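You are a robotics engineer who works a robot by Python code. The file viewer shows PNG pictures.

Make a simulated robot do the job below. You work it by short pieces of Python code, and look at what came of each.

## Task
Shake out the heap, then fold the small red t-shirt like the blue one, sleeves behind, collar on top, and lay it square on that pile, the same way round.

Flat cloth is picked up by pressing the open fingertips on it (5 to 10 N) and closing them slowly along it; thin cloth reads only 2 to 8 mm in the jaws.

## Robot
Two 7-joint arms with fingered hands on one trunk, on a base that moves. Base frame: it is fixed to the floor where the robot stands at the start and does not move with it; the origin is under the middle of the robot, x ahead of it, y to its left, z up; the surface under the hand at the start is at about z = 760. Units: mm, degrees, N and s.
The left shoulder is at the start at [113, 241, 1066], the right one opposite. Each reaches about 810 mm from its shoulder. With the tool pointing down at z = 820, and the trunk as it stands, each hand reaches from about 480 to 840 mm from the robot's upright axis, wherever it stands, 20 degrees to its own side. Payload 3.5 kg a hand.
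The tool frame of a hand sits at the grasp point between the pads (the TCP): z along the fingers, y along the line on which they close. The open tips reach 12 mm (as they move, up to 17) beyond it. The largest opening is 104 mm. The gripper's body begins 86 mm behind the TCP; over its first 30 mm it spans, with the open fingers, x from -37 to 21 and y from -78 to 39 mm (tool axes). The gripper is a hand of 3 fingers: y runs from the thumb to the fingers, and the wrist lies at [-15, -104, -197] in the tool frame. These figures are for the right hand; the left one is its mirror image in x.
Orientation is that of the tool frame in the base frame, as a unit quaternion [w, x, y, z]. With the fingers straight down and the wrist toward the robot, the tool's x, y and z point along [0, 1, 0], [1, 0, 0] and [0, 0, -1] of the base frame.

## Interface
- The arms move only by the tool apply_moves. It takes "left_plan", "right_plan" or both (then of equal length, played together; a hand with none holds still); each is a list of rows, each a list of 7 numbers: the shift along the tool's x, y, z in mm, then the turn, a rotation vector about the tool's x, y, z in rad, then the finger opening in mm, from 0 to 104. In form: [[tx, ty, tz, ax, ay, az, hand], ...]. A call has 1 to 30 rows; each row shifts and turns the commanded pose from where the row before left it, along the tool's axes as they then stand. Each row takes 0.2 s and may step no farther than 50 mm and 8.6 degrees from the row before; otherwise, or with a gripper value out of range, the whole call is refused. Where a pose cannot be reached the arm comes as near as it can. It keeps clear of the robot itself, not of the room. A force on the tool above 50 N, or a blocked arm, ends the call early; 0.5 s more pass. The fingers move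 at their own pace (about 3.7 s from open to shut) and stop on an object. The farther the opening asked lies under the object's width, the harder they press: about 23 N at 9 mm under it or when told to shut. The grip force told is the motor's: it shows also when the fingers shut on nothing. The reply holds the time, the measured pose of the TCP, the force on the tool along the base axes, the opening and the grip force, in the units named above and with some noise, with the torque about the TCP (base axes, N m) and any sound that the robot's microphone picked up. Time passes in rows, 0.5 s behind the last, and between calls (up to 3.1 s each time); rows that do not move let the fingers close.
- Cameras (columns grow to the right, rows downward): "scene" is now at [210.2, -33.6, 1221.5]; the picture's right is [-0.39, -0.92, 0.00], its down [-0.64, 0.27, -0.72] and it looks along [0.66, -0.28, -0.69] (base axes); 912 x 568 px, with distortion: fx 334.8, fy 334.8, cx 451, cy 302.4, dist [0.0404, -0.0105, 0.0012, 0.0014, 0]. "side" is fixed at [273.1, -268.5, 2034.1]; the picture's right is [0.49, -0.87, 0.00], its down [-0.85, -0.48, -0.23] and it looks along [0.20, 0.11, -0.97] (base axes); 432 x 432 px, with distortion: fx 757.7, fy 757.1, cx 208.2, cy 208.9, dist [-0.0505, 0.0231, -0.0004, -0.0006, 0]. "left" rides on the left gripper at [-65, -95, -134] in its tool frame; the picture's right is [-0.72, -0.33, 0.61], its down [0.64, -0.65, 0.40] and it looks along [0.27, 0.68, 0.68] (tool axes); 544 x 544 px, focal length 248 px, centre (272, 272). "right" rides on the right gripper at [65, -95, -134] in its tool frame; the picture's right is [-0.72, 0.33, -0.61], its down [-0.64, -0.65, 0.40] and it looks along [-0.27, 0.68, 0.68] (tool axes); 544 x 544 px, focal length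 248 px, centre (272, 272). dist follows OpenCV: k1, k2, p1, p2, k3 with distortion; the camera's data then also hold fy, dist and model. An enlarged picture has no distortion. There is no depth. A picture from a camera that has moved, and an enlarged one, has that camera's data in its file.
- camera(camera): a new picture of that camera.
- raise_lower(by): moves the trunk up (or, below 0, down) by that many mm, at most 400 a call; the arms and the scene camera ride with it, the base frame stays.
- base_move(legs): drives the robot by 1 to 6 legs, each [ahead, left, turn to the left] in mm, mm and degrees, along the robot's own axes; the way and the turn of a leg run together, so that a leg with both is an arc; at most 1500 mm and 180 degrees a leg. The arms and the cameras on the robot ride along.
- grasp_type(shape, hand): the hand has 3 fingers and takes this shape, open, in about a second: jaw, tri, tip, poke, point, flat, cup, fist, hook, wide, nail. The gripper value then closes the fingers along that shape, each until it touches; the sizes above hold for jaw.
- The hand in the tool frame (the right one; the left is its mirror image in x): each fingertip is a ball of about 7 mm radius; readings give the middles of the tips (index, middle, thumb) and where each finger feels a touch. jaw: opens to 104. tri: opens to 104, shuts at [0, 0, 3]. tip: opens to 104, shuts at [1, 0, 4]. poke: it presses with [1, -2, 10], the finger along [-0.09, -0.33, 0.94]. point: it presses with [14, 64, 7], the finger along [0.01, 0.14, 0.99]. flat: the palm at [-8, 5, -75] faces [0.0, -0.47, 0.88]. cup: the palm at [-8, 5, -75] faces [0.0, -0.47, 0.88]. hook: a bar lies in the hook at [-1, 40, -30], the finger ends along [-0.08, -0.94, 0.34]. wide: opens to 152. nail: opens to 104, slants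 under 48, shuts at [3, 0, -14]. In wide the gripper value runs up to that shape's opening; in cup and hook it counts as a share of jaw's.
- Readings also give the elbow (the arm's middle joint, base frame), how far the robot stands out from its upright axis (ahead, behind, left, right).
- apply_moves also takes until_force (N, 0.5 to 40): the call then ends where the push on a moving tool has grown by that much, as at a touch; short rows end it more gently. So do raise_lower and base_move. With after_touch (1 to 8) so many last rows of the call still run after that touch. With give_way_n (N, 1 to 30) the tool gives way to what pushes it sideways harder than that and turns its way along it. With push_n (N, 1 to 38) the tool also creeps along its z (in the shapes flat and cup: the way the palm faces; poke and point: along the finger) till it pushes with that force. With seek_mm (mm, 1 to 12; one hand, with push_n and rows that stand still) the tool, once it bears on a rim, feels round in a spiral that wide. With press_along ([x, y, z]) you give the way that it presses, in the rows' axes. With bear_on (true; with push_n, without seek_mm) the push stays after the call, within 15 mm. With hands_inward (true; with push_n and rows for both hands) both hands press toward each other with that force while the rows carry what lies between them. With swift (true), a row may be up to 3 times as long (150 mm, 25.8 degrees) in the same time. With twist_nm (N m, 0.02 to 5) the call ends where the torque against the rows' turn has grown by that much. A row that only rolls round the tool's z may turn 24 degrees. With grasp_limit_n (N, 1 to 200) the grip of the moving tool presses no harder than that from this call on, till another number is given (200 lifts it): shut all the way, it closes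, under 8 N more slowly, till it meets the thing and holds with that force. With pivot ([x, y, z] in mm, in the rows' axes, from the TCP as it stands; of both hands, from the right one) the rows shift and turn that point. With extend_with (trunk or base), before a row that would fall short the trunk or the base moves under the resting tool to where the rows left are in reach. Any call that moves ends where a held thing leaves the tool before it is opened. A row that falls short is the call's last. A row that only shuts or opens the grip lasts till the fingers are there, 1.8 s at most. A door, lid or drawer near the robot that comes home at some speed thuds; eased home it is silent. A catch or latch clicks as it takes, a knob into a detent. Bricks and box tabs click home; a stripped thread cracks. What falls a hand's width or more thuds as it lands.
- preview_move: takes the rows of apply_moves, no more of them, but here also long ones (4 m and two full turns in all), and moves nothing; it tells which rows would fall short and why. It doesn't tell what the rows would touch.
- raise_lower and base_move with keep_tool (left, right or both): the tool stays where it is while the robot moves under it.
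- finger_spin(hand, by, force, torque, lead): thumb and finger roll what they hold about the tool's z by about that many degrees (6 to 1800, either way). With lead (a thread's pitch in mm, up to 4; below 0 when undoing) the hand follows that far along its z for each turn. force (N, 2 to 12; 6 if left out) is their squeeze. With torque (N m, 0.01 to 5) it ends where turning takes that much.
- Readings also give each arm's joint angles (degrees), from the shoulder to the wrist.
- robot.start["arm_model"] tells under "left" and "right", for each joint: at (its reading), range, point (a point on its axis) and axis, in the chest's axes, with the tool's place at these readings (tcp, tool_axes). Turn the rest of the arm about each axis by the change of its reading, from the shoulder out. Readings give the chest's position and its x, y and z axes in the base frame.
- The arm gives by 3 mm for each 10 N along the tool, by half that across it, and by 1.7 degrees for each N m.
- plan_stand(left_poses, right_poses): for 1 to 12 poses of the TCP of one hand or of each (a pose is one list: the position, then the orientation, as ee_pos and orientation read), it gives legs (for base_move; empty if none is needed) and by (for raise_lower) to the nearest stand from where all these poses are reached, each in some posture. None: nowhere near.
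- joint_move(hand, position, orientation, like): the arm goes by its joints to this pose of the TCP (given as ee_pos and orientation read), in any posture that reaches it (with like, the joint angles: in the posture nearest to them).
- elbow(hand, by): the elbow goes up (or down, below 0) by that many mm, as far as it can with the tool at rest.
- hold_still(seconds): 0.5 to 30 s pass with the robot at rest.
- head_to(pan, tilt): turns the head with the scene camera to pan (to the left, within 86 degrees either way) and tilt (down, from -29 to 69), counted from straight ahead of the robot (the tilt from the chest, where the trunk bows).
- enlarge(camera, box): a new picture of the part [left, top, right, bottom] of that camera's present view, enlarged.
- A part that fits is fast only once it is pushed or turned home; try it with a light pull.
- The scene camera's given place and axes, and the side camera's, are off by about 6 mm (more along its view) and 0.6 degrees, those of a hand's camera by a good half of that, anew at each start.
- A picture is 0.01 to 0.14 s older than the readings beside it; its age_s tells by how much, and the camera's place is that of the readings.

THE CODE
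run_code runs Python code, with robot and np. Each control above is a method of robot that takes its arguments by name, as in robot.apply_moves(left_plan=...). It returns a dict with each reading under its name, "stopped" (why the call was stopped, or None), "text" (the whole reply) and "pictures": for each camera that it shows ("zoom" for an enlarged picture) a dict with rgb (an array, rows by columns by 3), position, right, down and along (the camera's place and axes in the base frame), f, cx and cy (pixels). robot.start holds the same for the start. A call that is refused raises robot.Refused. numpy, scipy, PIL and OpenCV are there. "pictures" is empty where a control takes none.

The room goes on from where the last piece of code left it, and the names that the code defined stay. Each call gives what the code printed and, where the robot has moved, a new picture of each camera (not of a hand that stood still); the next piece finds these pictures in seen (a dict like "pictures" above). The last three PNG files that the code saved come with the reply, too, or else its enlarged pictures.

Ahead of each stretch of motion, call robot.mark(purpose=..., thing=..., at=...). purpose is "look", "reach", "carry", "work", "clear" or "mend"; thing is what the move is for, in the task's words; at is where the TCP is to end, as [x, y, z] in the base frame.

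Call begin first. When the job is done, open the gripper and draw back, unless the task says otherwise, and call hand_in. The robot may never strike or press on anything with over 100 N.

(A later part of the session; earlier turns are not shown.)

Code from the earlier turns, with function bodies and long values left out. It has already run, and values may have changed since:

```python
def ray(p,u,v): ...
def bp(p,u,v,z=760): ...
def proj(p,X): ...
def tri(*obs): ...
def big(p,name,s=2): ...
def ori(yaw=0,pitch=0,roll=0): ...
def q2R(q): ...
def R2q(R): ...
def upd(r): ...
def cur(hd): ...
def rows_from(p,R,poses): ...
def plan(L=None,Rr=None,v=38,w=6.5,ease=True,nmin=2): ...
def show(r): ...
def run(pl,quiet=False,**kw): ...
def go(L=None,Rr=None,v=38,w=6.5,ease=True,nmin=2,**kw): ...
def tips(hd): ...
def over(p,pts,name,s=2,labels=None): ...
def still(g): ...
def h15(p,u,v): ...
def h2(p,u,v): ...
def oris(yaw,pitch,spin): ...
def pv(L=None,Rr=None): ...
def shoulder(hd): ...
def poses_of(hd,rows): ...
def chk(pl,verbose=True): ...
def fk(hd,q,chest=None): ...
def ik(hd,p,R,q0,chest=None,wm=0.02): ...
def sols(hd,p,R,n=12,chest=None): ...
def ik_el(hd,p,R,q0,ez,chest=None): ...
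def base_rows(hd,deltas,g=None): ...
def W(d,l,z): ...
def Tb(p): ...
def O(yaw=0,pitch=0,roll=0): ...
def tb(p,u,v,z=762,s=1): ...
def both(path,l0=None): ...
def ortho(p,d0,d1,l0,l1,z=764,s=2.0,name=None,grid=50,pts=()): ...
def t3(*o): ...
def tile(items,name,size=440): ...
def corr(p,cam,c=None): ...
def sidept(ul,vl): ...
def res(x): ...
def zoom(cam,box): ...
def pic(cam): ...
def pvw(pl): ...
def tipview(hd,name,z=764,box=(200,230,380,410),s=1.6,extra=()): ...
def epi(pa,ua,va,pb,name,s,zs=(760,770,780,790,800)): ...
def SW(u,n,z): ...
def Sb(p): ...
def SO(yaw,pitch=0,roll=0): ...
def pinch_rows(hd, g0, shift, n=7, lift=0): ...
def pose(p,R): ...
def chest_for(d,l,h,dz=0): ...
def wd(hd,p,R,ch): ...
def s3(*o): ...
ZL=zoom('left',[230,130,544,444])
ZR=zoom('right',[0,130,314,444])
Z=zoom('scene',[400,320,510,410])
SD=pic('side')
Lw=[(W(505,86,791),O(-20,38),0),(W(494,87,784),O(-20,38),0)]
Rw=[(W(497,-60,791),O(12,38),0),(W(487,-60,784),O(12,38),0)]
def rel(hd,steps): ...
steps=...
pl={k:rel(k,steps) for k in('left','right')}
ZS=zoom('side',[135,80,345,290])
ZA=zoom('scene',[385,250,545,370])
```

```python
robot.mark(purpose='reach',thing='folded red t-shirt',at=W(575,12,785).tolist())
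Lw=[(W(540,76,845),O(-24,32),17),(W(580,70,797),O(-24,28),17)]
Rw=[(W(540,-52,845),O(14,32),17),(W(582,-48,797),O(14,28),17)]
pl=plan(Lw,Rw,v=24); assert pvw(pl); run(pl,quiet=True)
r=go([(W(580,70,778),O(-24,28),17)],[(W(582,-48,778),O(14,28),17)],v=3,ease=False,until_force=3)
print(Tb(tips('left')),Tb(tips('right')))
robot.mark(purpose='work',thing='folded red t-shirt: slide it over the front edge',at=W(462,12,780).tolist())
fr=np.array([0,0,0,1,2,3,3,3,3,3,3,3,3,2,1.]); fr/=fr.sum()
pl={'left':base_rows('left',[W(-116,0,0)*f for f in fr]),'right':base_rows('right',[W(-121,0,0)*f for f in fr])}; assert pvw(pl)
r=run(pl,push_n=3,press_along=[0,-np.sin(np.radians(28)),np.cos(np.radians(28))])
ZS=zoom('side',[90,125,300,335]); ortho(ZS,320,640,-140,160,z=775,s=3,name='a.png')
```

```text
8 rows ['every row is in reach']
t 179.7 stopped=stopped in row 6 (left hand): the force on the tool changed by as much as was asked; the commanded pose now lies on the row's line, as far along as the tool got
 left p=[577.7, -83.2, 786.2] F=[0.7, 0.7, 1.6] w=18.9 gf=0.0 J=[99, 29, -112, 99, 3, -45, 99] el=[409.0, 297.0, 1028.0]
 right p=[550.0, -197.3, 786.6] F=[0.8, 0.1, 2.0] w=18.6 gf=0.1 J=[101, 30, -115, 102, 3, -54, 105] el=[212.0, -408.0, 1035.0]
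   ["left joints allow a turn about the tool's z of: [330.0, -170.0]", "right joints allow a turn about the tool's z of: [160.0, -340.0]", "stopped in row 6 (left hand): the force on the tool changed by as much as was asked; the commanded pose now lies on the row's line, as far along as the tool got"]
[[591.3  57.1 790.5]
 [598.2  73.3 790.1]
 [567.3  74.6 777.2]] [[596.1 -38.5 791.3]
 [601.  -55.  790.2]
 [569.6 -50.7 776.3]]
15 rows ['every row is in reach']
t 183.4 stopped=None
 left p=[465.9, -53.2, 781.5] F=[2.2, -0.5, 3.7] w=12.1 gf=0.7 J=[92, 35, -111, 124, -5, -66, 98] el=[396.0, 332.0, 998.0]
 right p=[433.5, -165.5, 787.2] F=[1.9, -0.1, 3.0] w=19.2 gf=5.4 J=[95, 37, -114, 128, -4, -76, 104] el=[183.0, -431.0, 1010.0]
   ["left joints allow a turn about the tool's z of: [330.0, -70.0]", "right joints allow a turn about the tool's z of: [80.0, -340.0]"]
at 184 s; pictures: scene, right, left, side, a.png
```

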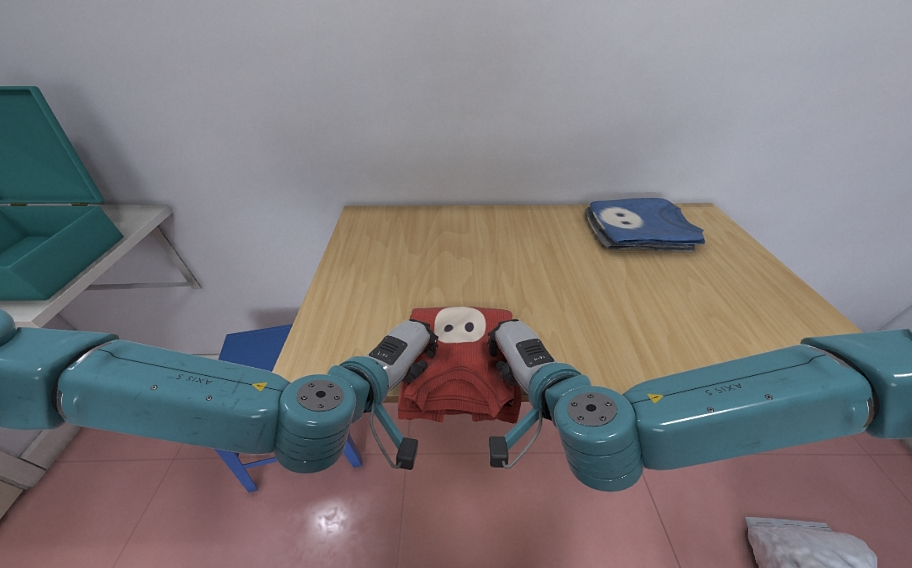

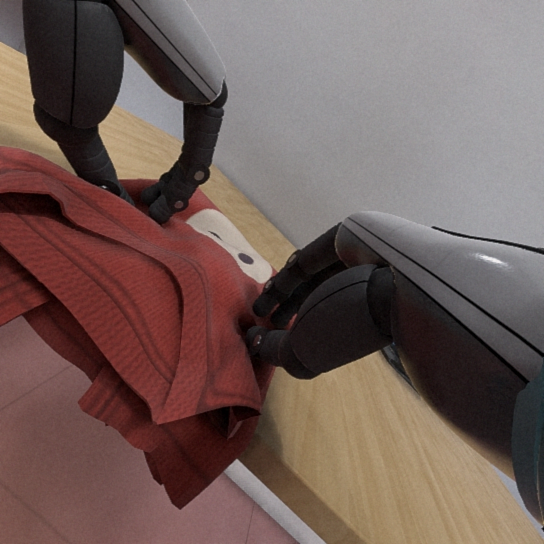

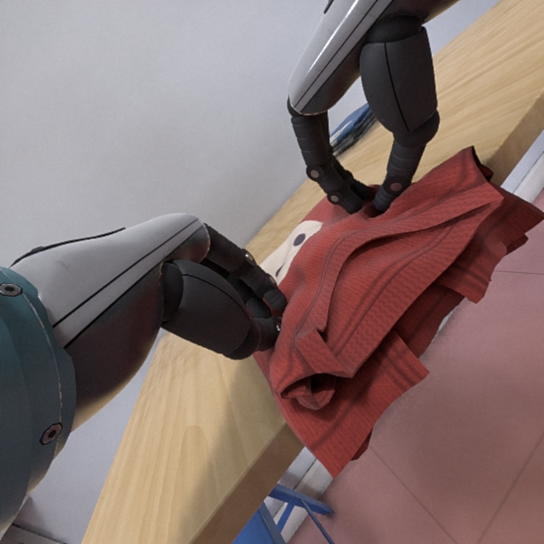

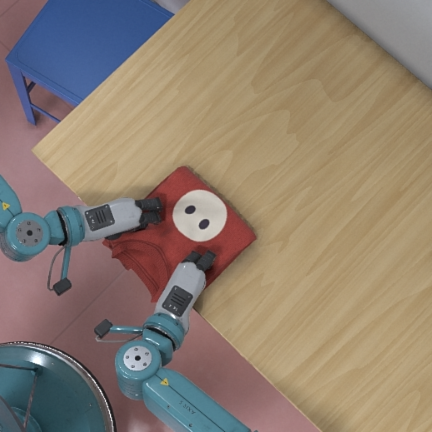

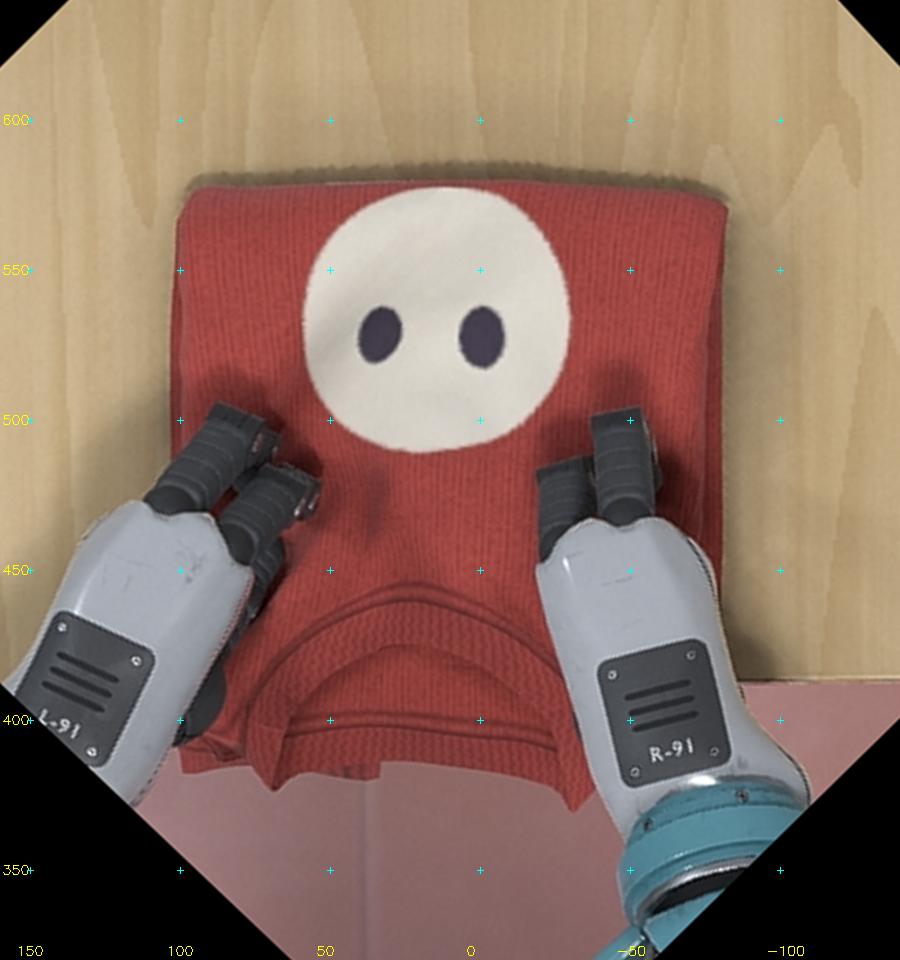

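```python
robot.mark(purpose='reach',thing='folded red t-shirt, its overhanging end',at=W(396,12,765).tolist())
Lw=[(W(464,70,812),O(-24,28),24),(W(405,78,838),O(-34,38),50),(W(345,105,805),O(-44,54),74),(W(338,122,765),O(-48,64),78)]
Rw=[(W(461,-48,816),O(14,28),24),(W(400,-46,840),O(8,38),50),(W(338,-42,805),O(0,54),74),(W(328,-40,765),O(-3,64),78)]
pl=plan(Lw,Rw,v=18,w=4); ok=pvw(pl)
if ok:
    r=run(pl)
    ZL=zoom('left',[200,140,500,440]); big(ZL,'a.png',1.8)
    ZR=zoom('right',[44,140,344,440]); big(ZR,'b.png',1.8)
    ZA=zoom('scene',[385,350,545,450]); big(ZA,'c.png',1.4)
```

```text
15 rows ["right hand would fall short: row 9, 10, 11, 12, 13, 14, 15 (row 9: the arm would meet the robot's body; short by 9.0 mm and 2.0 degrees; another posture of the arm reaches the last pose; with extend_with the robot looks for a place from which the rows are in reach)"]
at 184 s; pictures: scene, right, side
```

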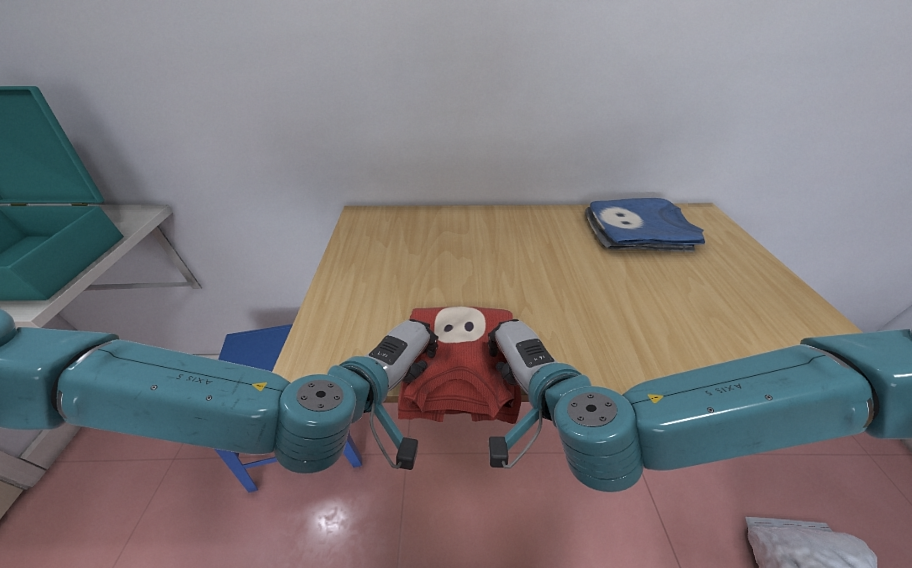

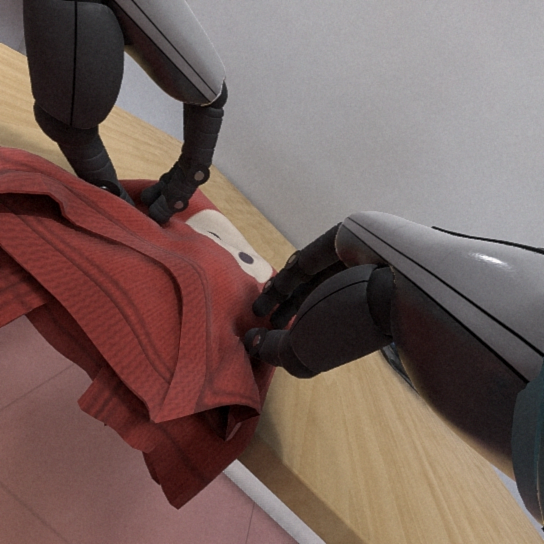

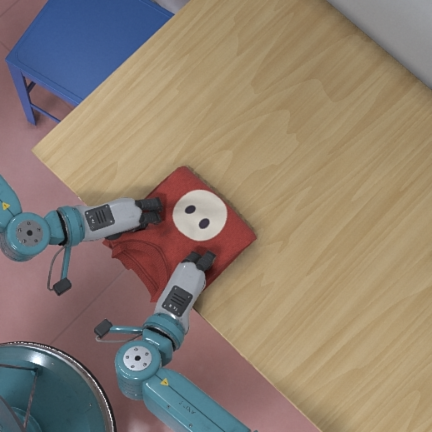

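```python
PL=pic('left');PR=pic('right');ZA=zoom('scene',[385,350,545,450]); big(ZA,'c.png',1.4)
ZL=zoom('left',[270,210,544,484]); big(ZL,'a.png',1.8)
ZR=zoom('right',[0,250,280,530]); big(ZR,'b.png',1.8)
```

```text
at 185 s; pictures: c.png, a.png, b.png
```

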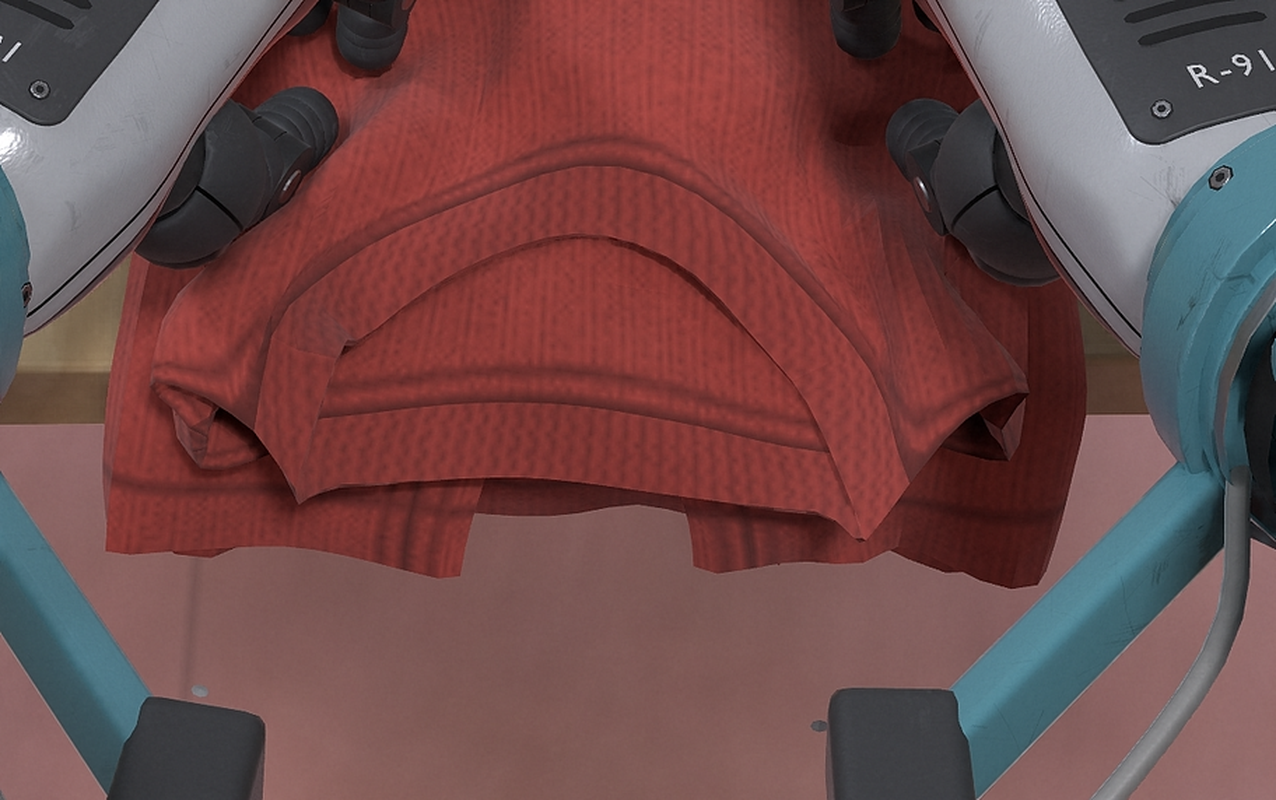

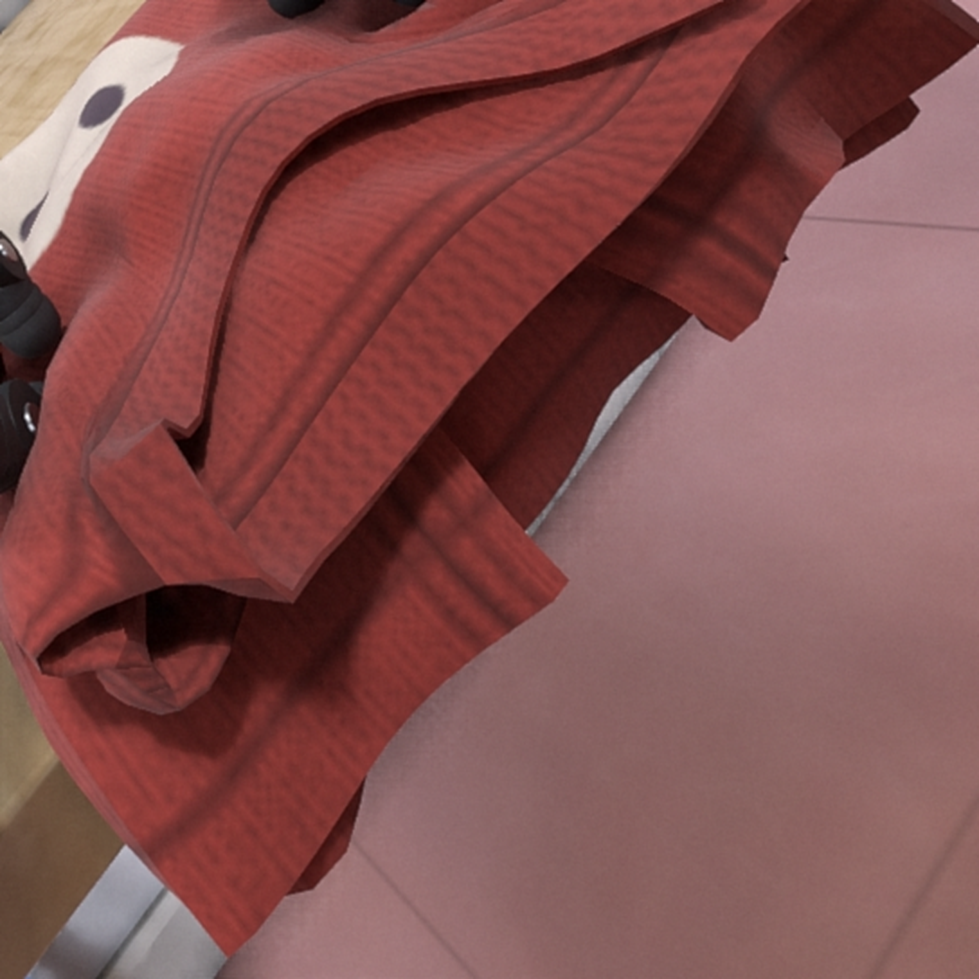

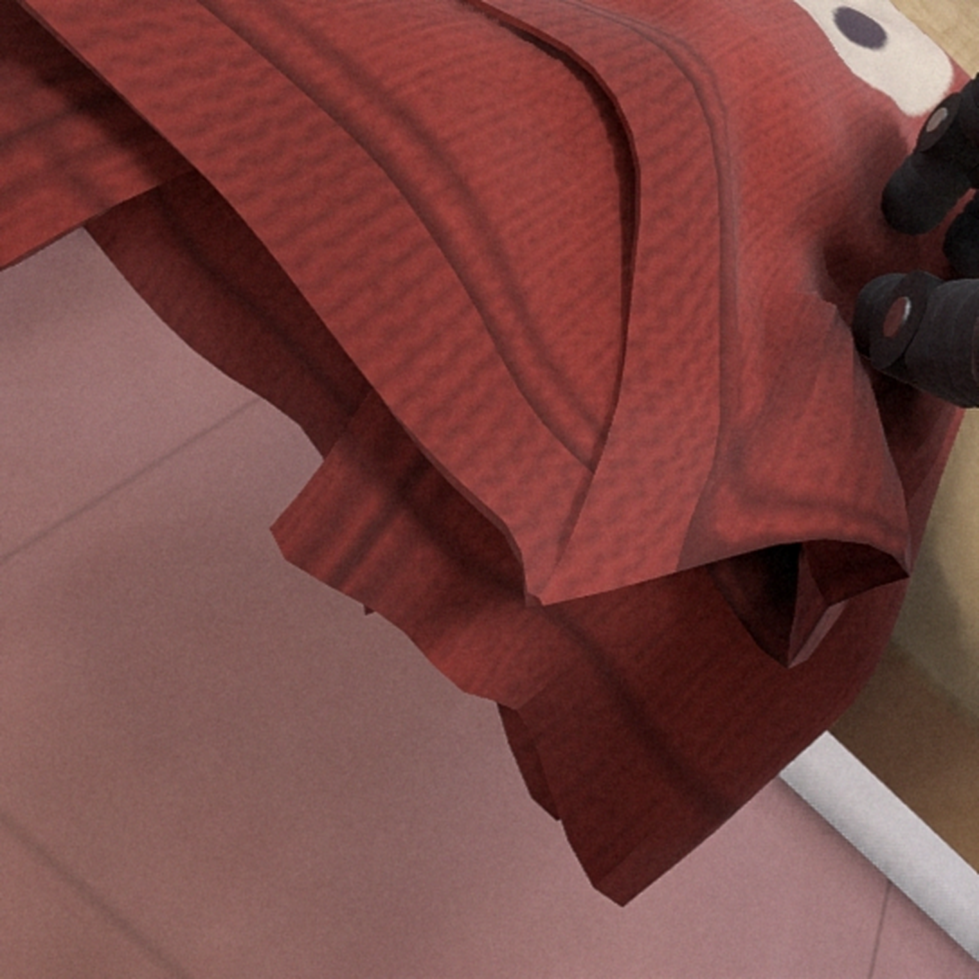

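```python
for n,o in dict(tipL=[(ZA,301,503,1.4),(ZL,293,602,1.8)],tipR=[(ZA,862,540,1.4),(ZR,543,604,1.8)],
 hemL=[(ZA,106,550,1.4),(ZL,231,956,1.8)],flapL=[(ZA,461,576,1.4),(ZL,568,580,1.8)],underL=[(ZA,210,557,1.4),(ZL,312,888,1.8)],
 flapR=[(ZA,695,566,1.4),(ZR,271,528,1.8),(ZL,733,341,1.8)],hemR=[(ZA,1038,587,1.4),(ZR,622,906,1.8)],
 shL=[(ZA,152,383,1.4),(ZL,40,668,1.8)],shR=[(ZA,1028,393,1.4),(ZR,909,574,1.8)],mid=[(ZA,640,505,1.4),(ZL,615,388,1.8)],
 underR=[(ZL,918,112,1.8),(ZR,555,820,1.8)]).items(): print(n,t3(*o))
```

```text
tipL (array([373.7,  67.8, 781.9]), [0.2, 0.2])
tipR (array([372. , -32.1, 771.1]), [1.7, 1.7])
hemL (array([383.1, 105. , 747.6]), [1.7, 1.7])
flapL (array([380.5,  41.5, 741.8]), [1.0, 1.0])
underL (array([378.4,  88.4, 751.3]), [1.8, 1.8])
flapR (array([387.4,  -4.1, 730.6]), [0.7, 2.0, 2.3])
hemR (array([376. , -66.7, 741.5]), [1.3, 1.3])
shL (array([395.5,  94.4, 784.7]), [1.2, 1.2])
shR (array([386.4, -60.1, 794.2]), [1.7, 1.7])
mid (array([401.2,   7. , 729. ]), [1.0, 1.0])
underR (array([392.2, -60.9, 719.8]), [2.5, 2.5])
at 185 s; pictures: none, as the robot has not moved
```

```python
def by_thumb(d,l,z,R,g,gcmd=None):
    s=g/2+7.5; return (W(d,l,z)-R.apply([0,-s,3]),R,g if gcmd is None else gcmd)
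def mk(yl,yr,P):
    Lw=[(W(464,70,814),O(-24,28),30),(W(440,72,846),O(-32,36),80),by_thumb(356,86,790,O(yl+6,P-12),96,100),by_thumb(352,84,750,O(yl,P-4),100),by_thumb(360,80,712,O(yl,P),100)]
    Rw=[(W(461,-48,818),O(14,28),30),(W(440,-46,846),O(14,36),80),by_thumb(354,-42,790,O(yr,P-12),96,100),by_thumb(350,-42,750,O(yr,P-4),100),by_thumb(358,-40,712,O(yr,P),100)]
    return Lw,Rw
for yr in (0,8,16):
    Lw,Rw=mk(-46,yr,60); print(yr,Tb(Rw[-1][0]),Tb(Lw[-1][0])); pvw(plan(Lw,Rw,v=14,w=4))
```

```text
0 [384.2 -40.  763.3] [378.2  61.2 763.3]
17 rows ['every row is in reach']
8 [383.9 -36.4 763.3] [378.2  61.2 763.3]
17 rows ['every row is in reach']
16 [383.1 -32.8 763.3] [378.2  61.2 763.3]
17 rows ['every row is in reach']
at 185 s; pictures: scene, side
```

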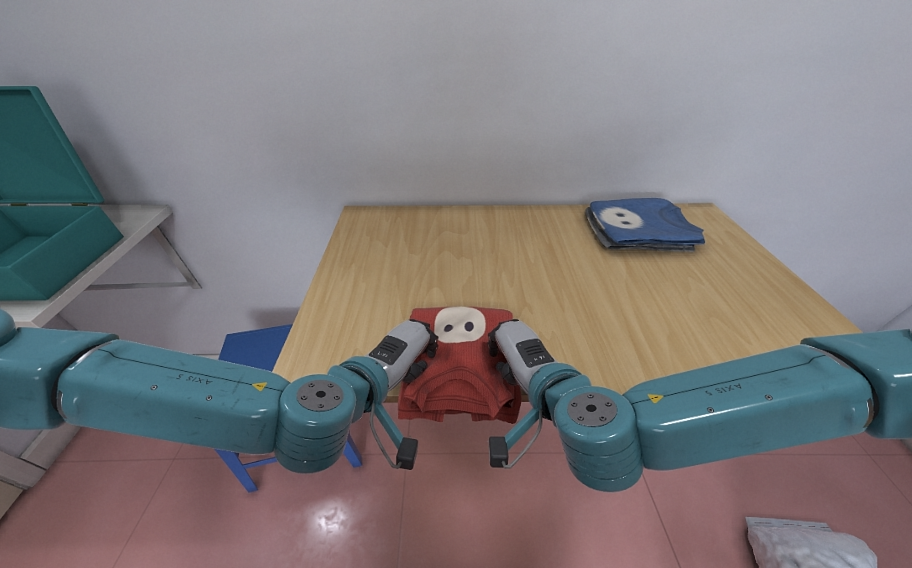

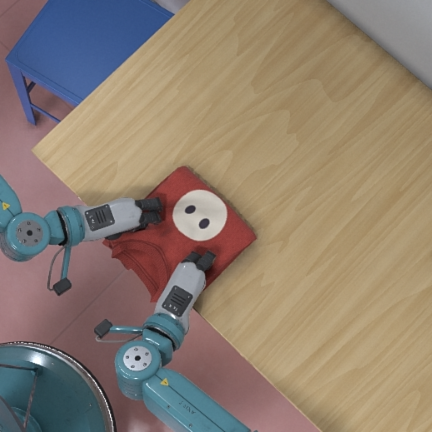

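```python
Lw,Rw=mk(-46,0,60); pl=plan(Lw,Rw,v=10,w=3)
for k in pl:
    for i,row in enumerate(pl[k]): row[6]=float(min(100,19+6*(i+1)) if i<4 else 100)
assert pvw(pl)
r=run(pl); print(Tb(tips('left')),Tb(tips('right')))
ZL=zoom('left',[200,140,500,440]); big(ZL,'a.png',1.8)
ZR=zoom('right',[44,140,344,440]); big(ZR,'b.png',1.8)
```

```text
23 rows ['every row is in reach']
t 189.6 stopped=None
 left p=[381.3, -38.6, 762.2] F=[-1.1, 0.1, -1.5] w=96.1 gf=0.0 J=[69, 45, -116, 116, -83, -56, 131] el=[338.0, 393.0, 923.0]
 right p=[360.4, -138.1, 762.0] F=[2.3, 0.8, 1.3] w=93.9 gf=0.1 J=[54, 27, -108, 116, -66, -104, 98] el=[116.0, -365.0, 842.0]
   ["left joints allow a turn about the tool's z of: [260.0, -190.0]", "right joints allow a turn about the tool's z of: [110.0, -280.0]"]
[[394.9  36.  806.9]
 [408.8  45.9 808.8]
 [360.3  80.3 711.6]] [[414.8 -34.4 810. ]
 [416.2 -51.  809.1]
 [357.2 -39.9 710.8]]
at 191 s; pictures: scene, right, left, side, a.png, b.png
```

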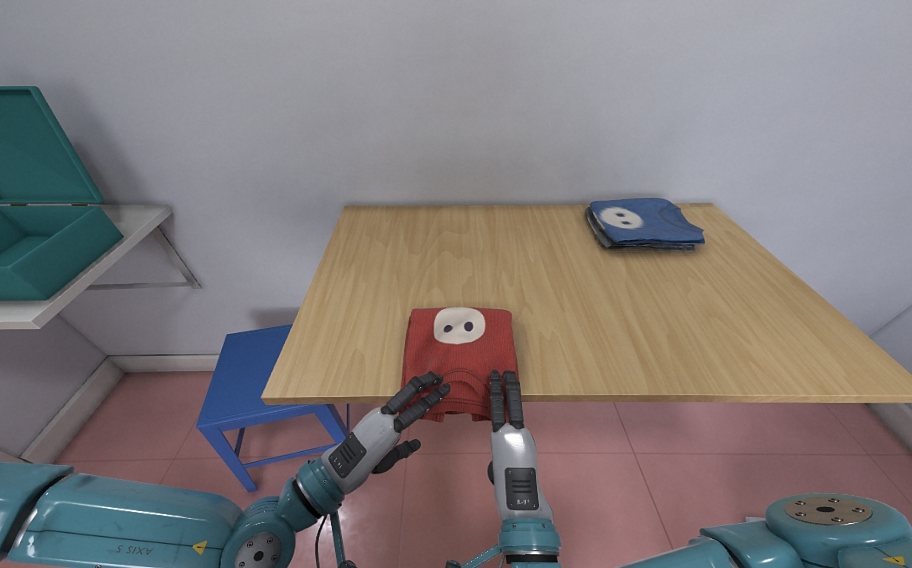

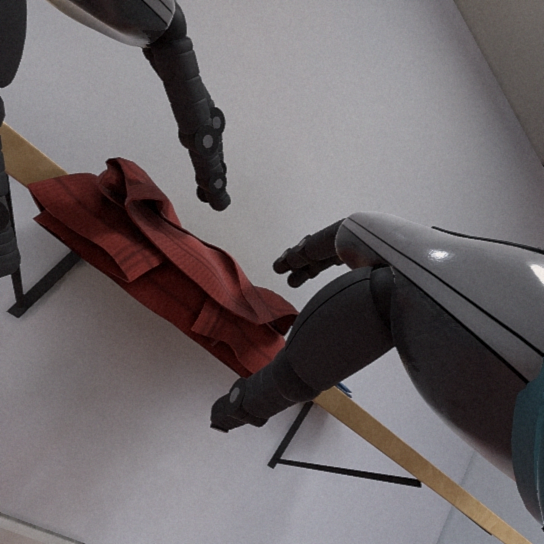

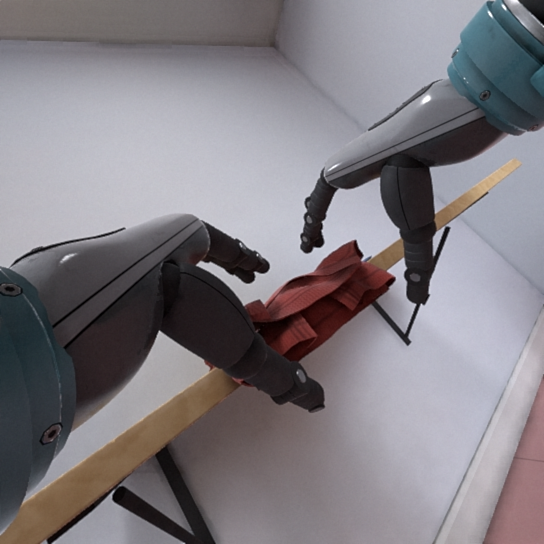

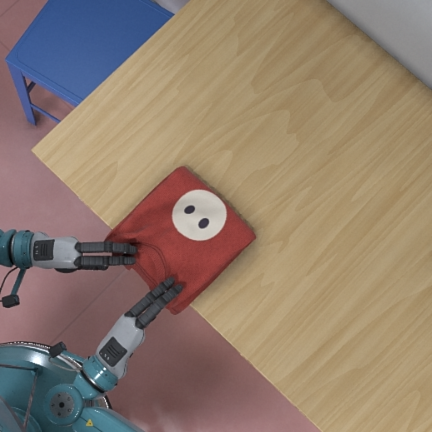

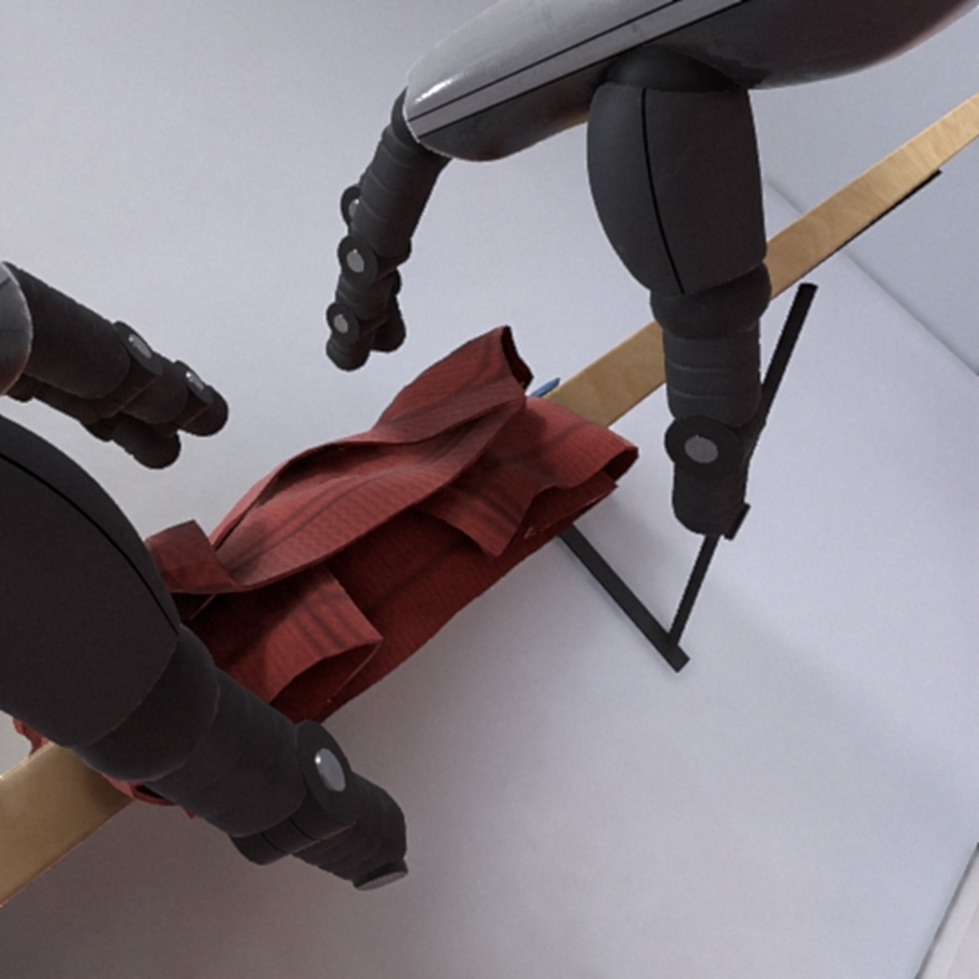

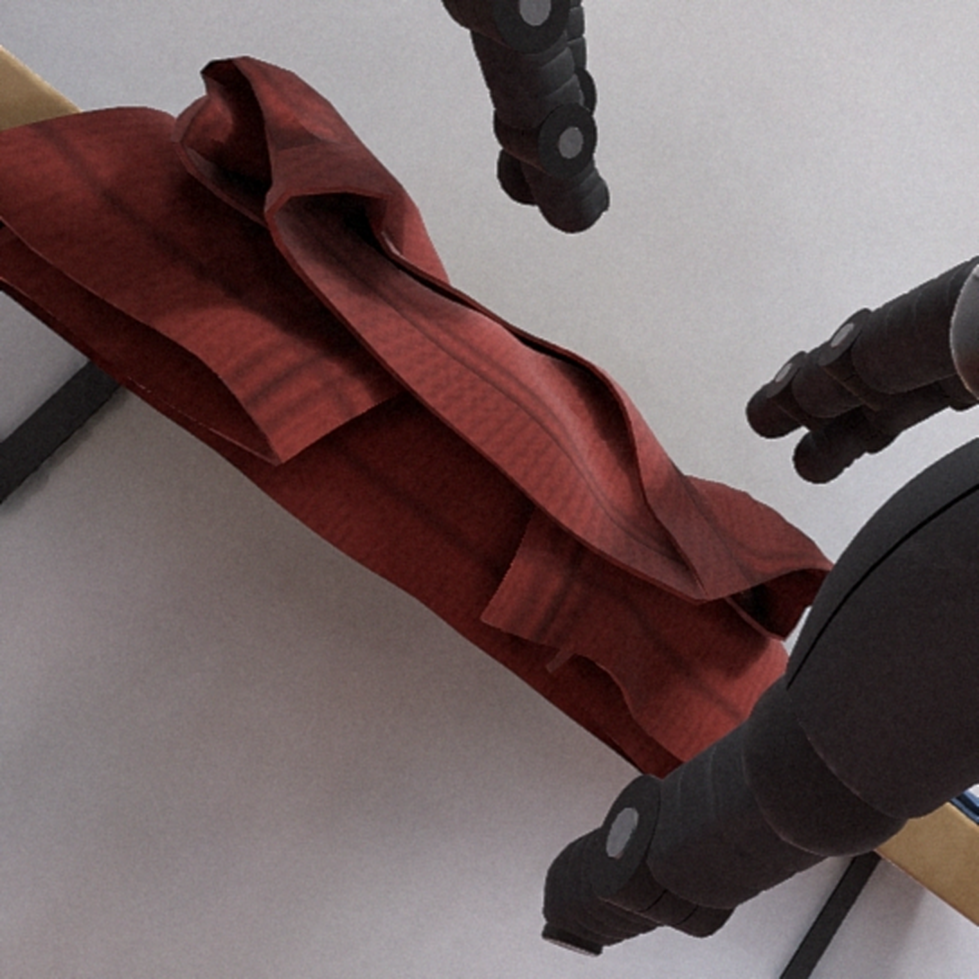

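```python
PL=corr(seen['left'],'left'); PR=corr(seen['right'],'right')
print('strut top',t3((ZL,806,287,1.8),(PR,420,485,1)),'strut foot',t3((ZL,680,662,1.8),(PR,271,464,1)))
key=np.array([(360,711,100),(372,708,100),(386,706,100),(399,706,100),(406,709,99),(405,717,95),(403,726,90),(401,735,85),(400,744,80),(399,752,75),(399,758,70),(399,762,65),(399,764,60)]+[(399,765,g) for g in(54,48,42,36,30,24,18,12,6)])[1:]
pl={}
for hd,yaw,l0,l1 in(('left',-46,80,68),('right',0,-40,-37)):
    ps=[by_thumb(d,l0+(l1-l0)*min(1,(i+1)/5),z,O(yaw,60),g) for i,(d,z,g) in enumerate(key)]
    ps+=[(ps[-1][0],ps[-1][1],0)]*3
    pl[hd]=rows_from(*cur(hd),ps)
assert pvw(pl)
robot.mark(purpose='reach',thing='folded red t-shirt, all layers at its open end',at=W(402,14,775).tolist())
r=run(pl); print(Tb(tips('left')),Tb(tips('right')))
ZL=zoom('left',[200,140,500,440]); big(ZL,'a.png',1.8)
ZR=zoom('right',[44,140,344,440]); big(ZR,'b.png',1.8)
ZS=zoom('side',[90,125,300,335]); ortho(ZS,320,640,-140,160,z=775,s=3,name='c.png')
```

```text
strut top (array([ 613.8, -647.7,  718.3]), [2.9, 2.9]) strut foot (array([ 938.2, -552.1,  484.5]), [0.1, 0.1])
24 rows ['every row is in reach']
t 198.5 stopped=None
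 left p=[404.2, -40.6, 775.8] F=[-0.4, -1.0, -0.4] w=2.5 gf=23.2 J=[72, 46, -114, 116, -82, -54, 132] el=[343.0, 396.0, 932.0]
 right p=[378.6, -140.3, 775.9] F=[2.7, 1.7, 1.9] w=3.7 gf=23.0 J=[52, 28, -102, 117, -65, -99, 95] el=[112.0, -367.0, 840.0]
   ["left joints allow a turn about the tool's z of: [130.0, -180.0]", "right joints allow a turn about the tool's z of: [110.0, -290.0]"]
[[403.3  57.1 780.1]
 [414.1  65.8 781.4]
 [399.3  68.7 764.1]] [[409.4 -30.4 780.3]
 [409.1 -48.7 781.3]
 [398.7 -36.9 764.6]]
at 199 s; pictures: scene, right, left, side, a.png, b.png, c.png
```

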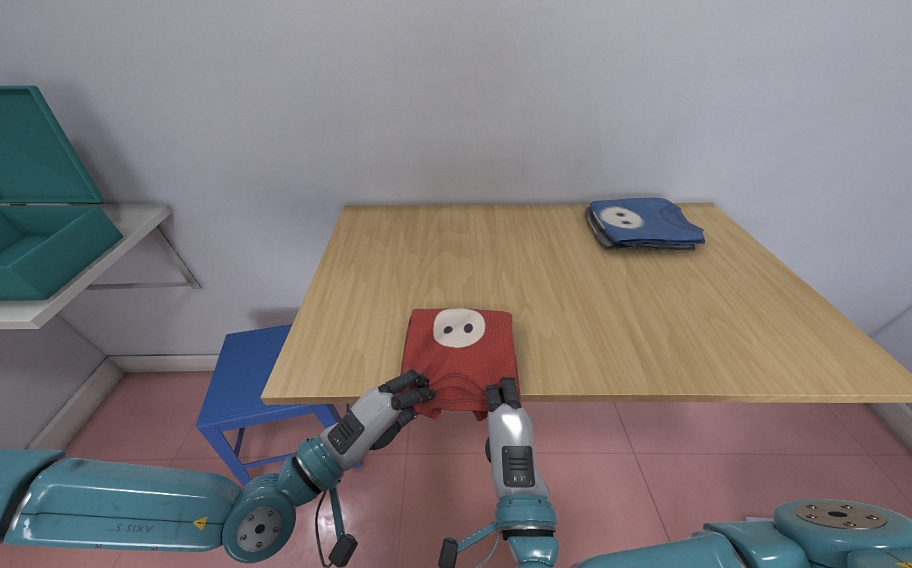

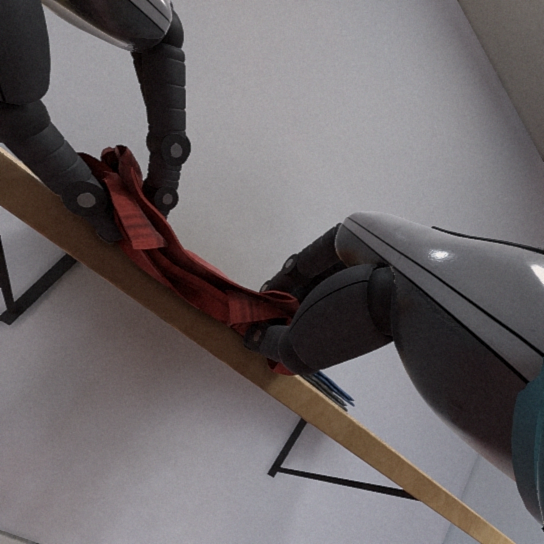

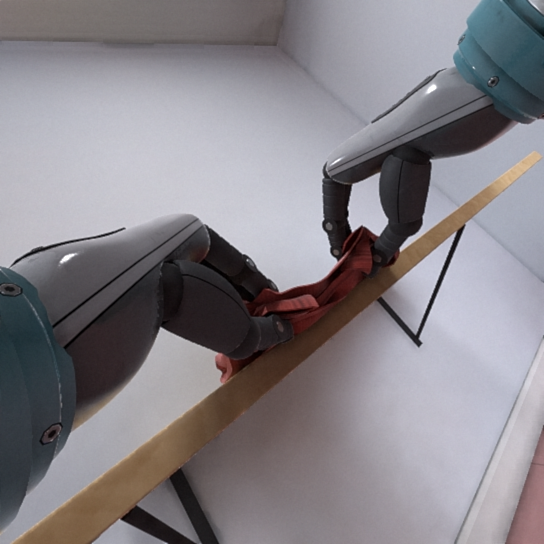

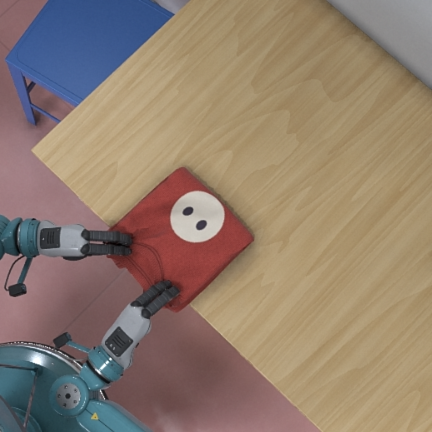

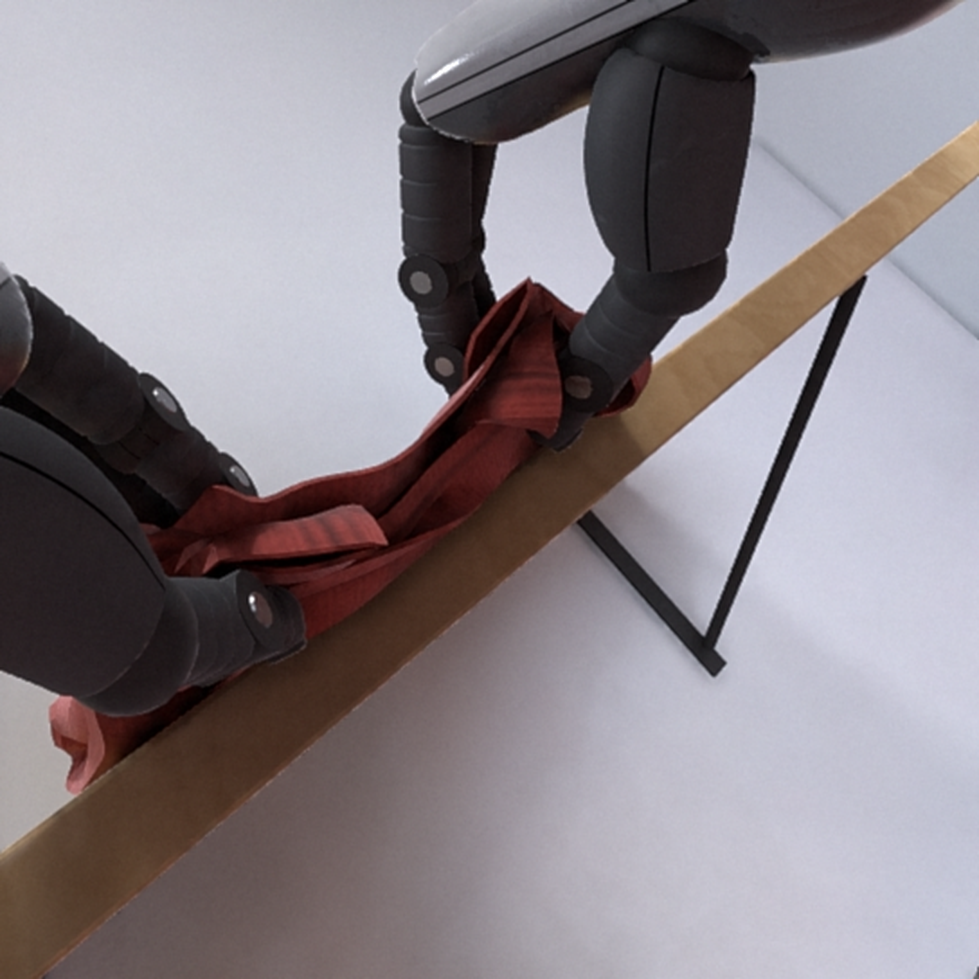

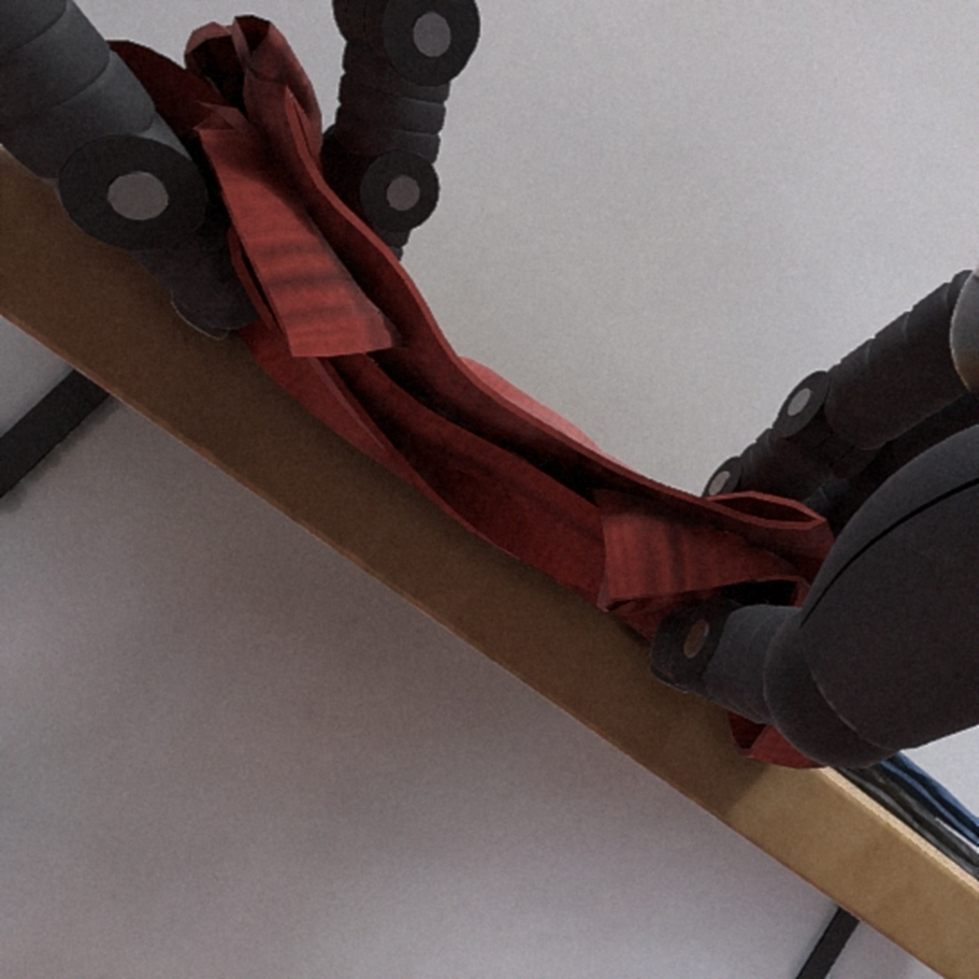

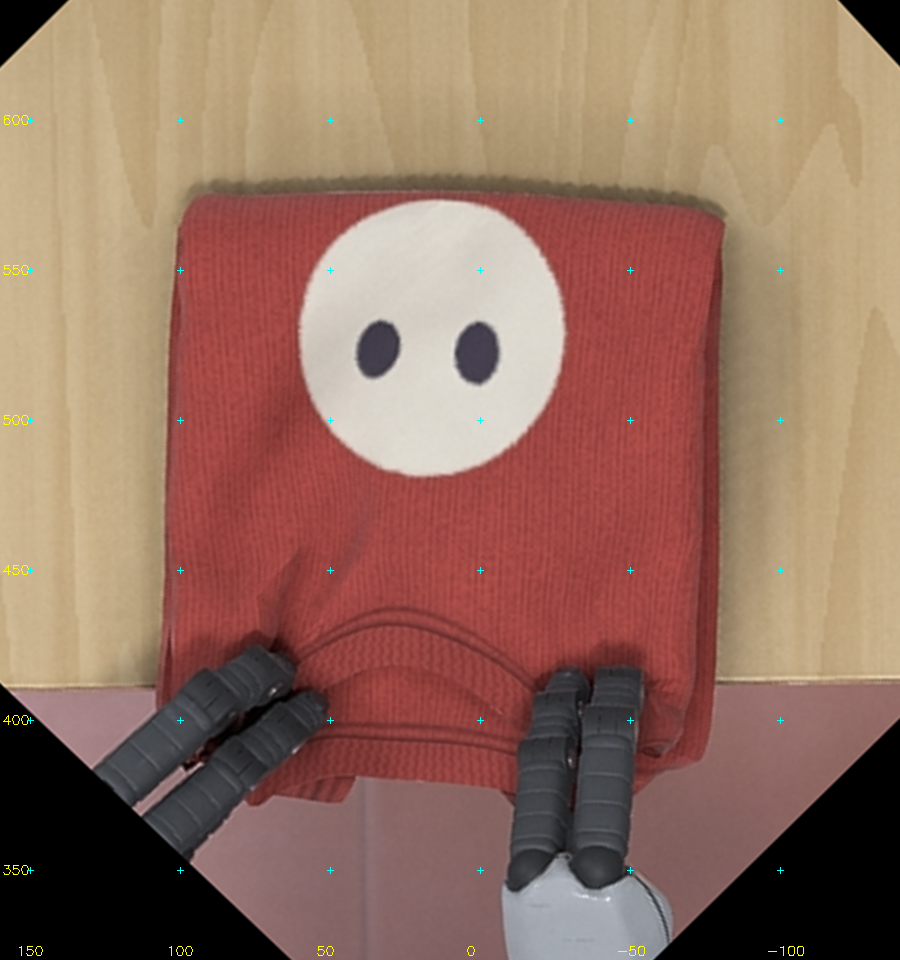

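```python
ZP2=zoom('scene',[575,185,715,265]); big(ZP2,'b.png',1.4)
robot.mark(purpose='look',thing='floor on the way to the pile',at=cur('right')[0].tolist())
r=upd(robot.head_to(pan=-65,tilt=55))
S_=pic('scene')
circ=[W(215+240*np.cos(a),-560+240*np.sin(a),0) for a in np.linspace(0,2*np.pi,16,endpoint=False)]
over(S_,circ,'a.png',1.5)
```

```text
at 200 s; pictures: scene, side, b.png, a.png
```

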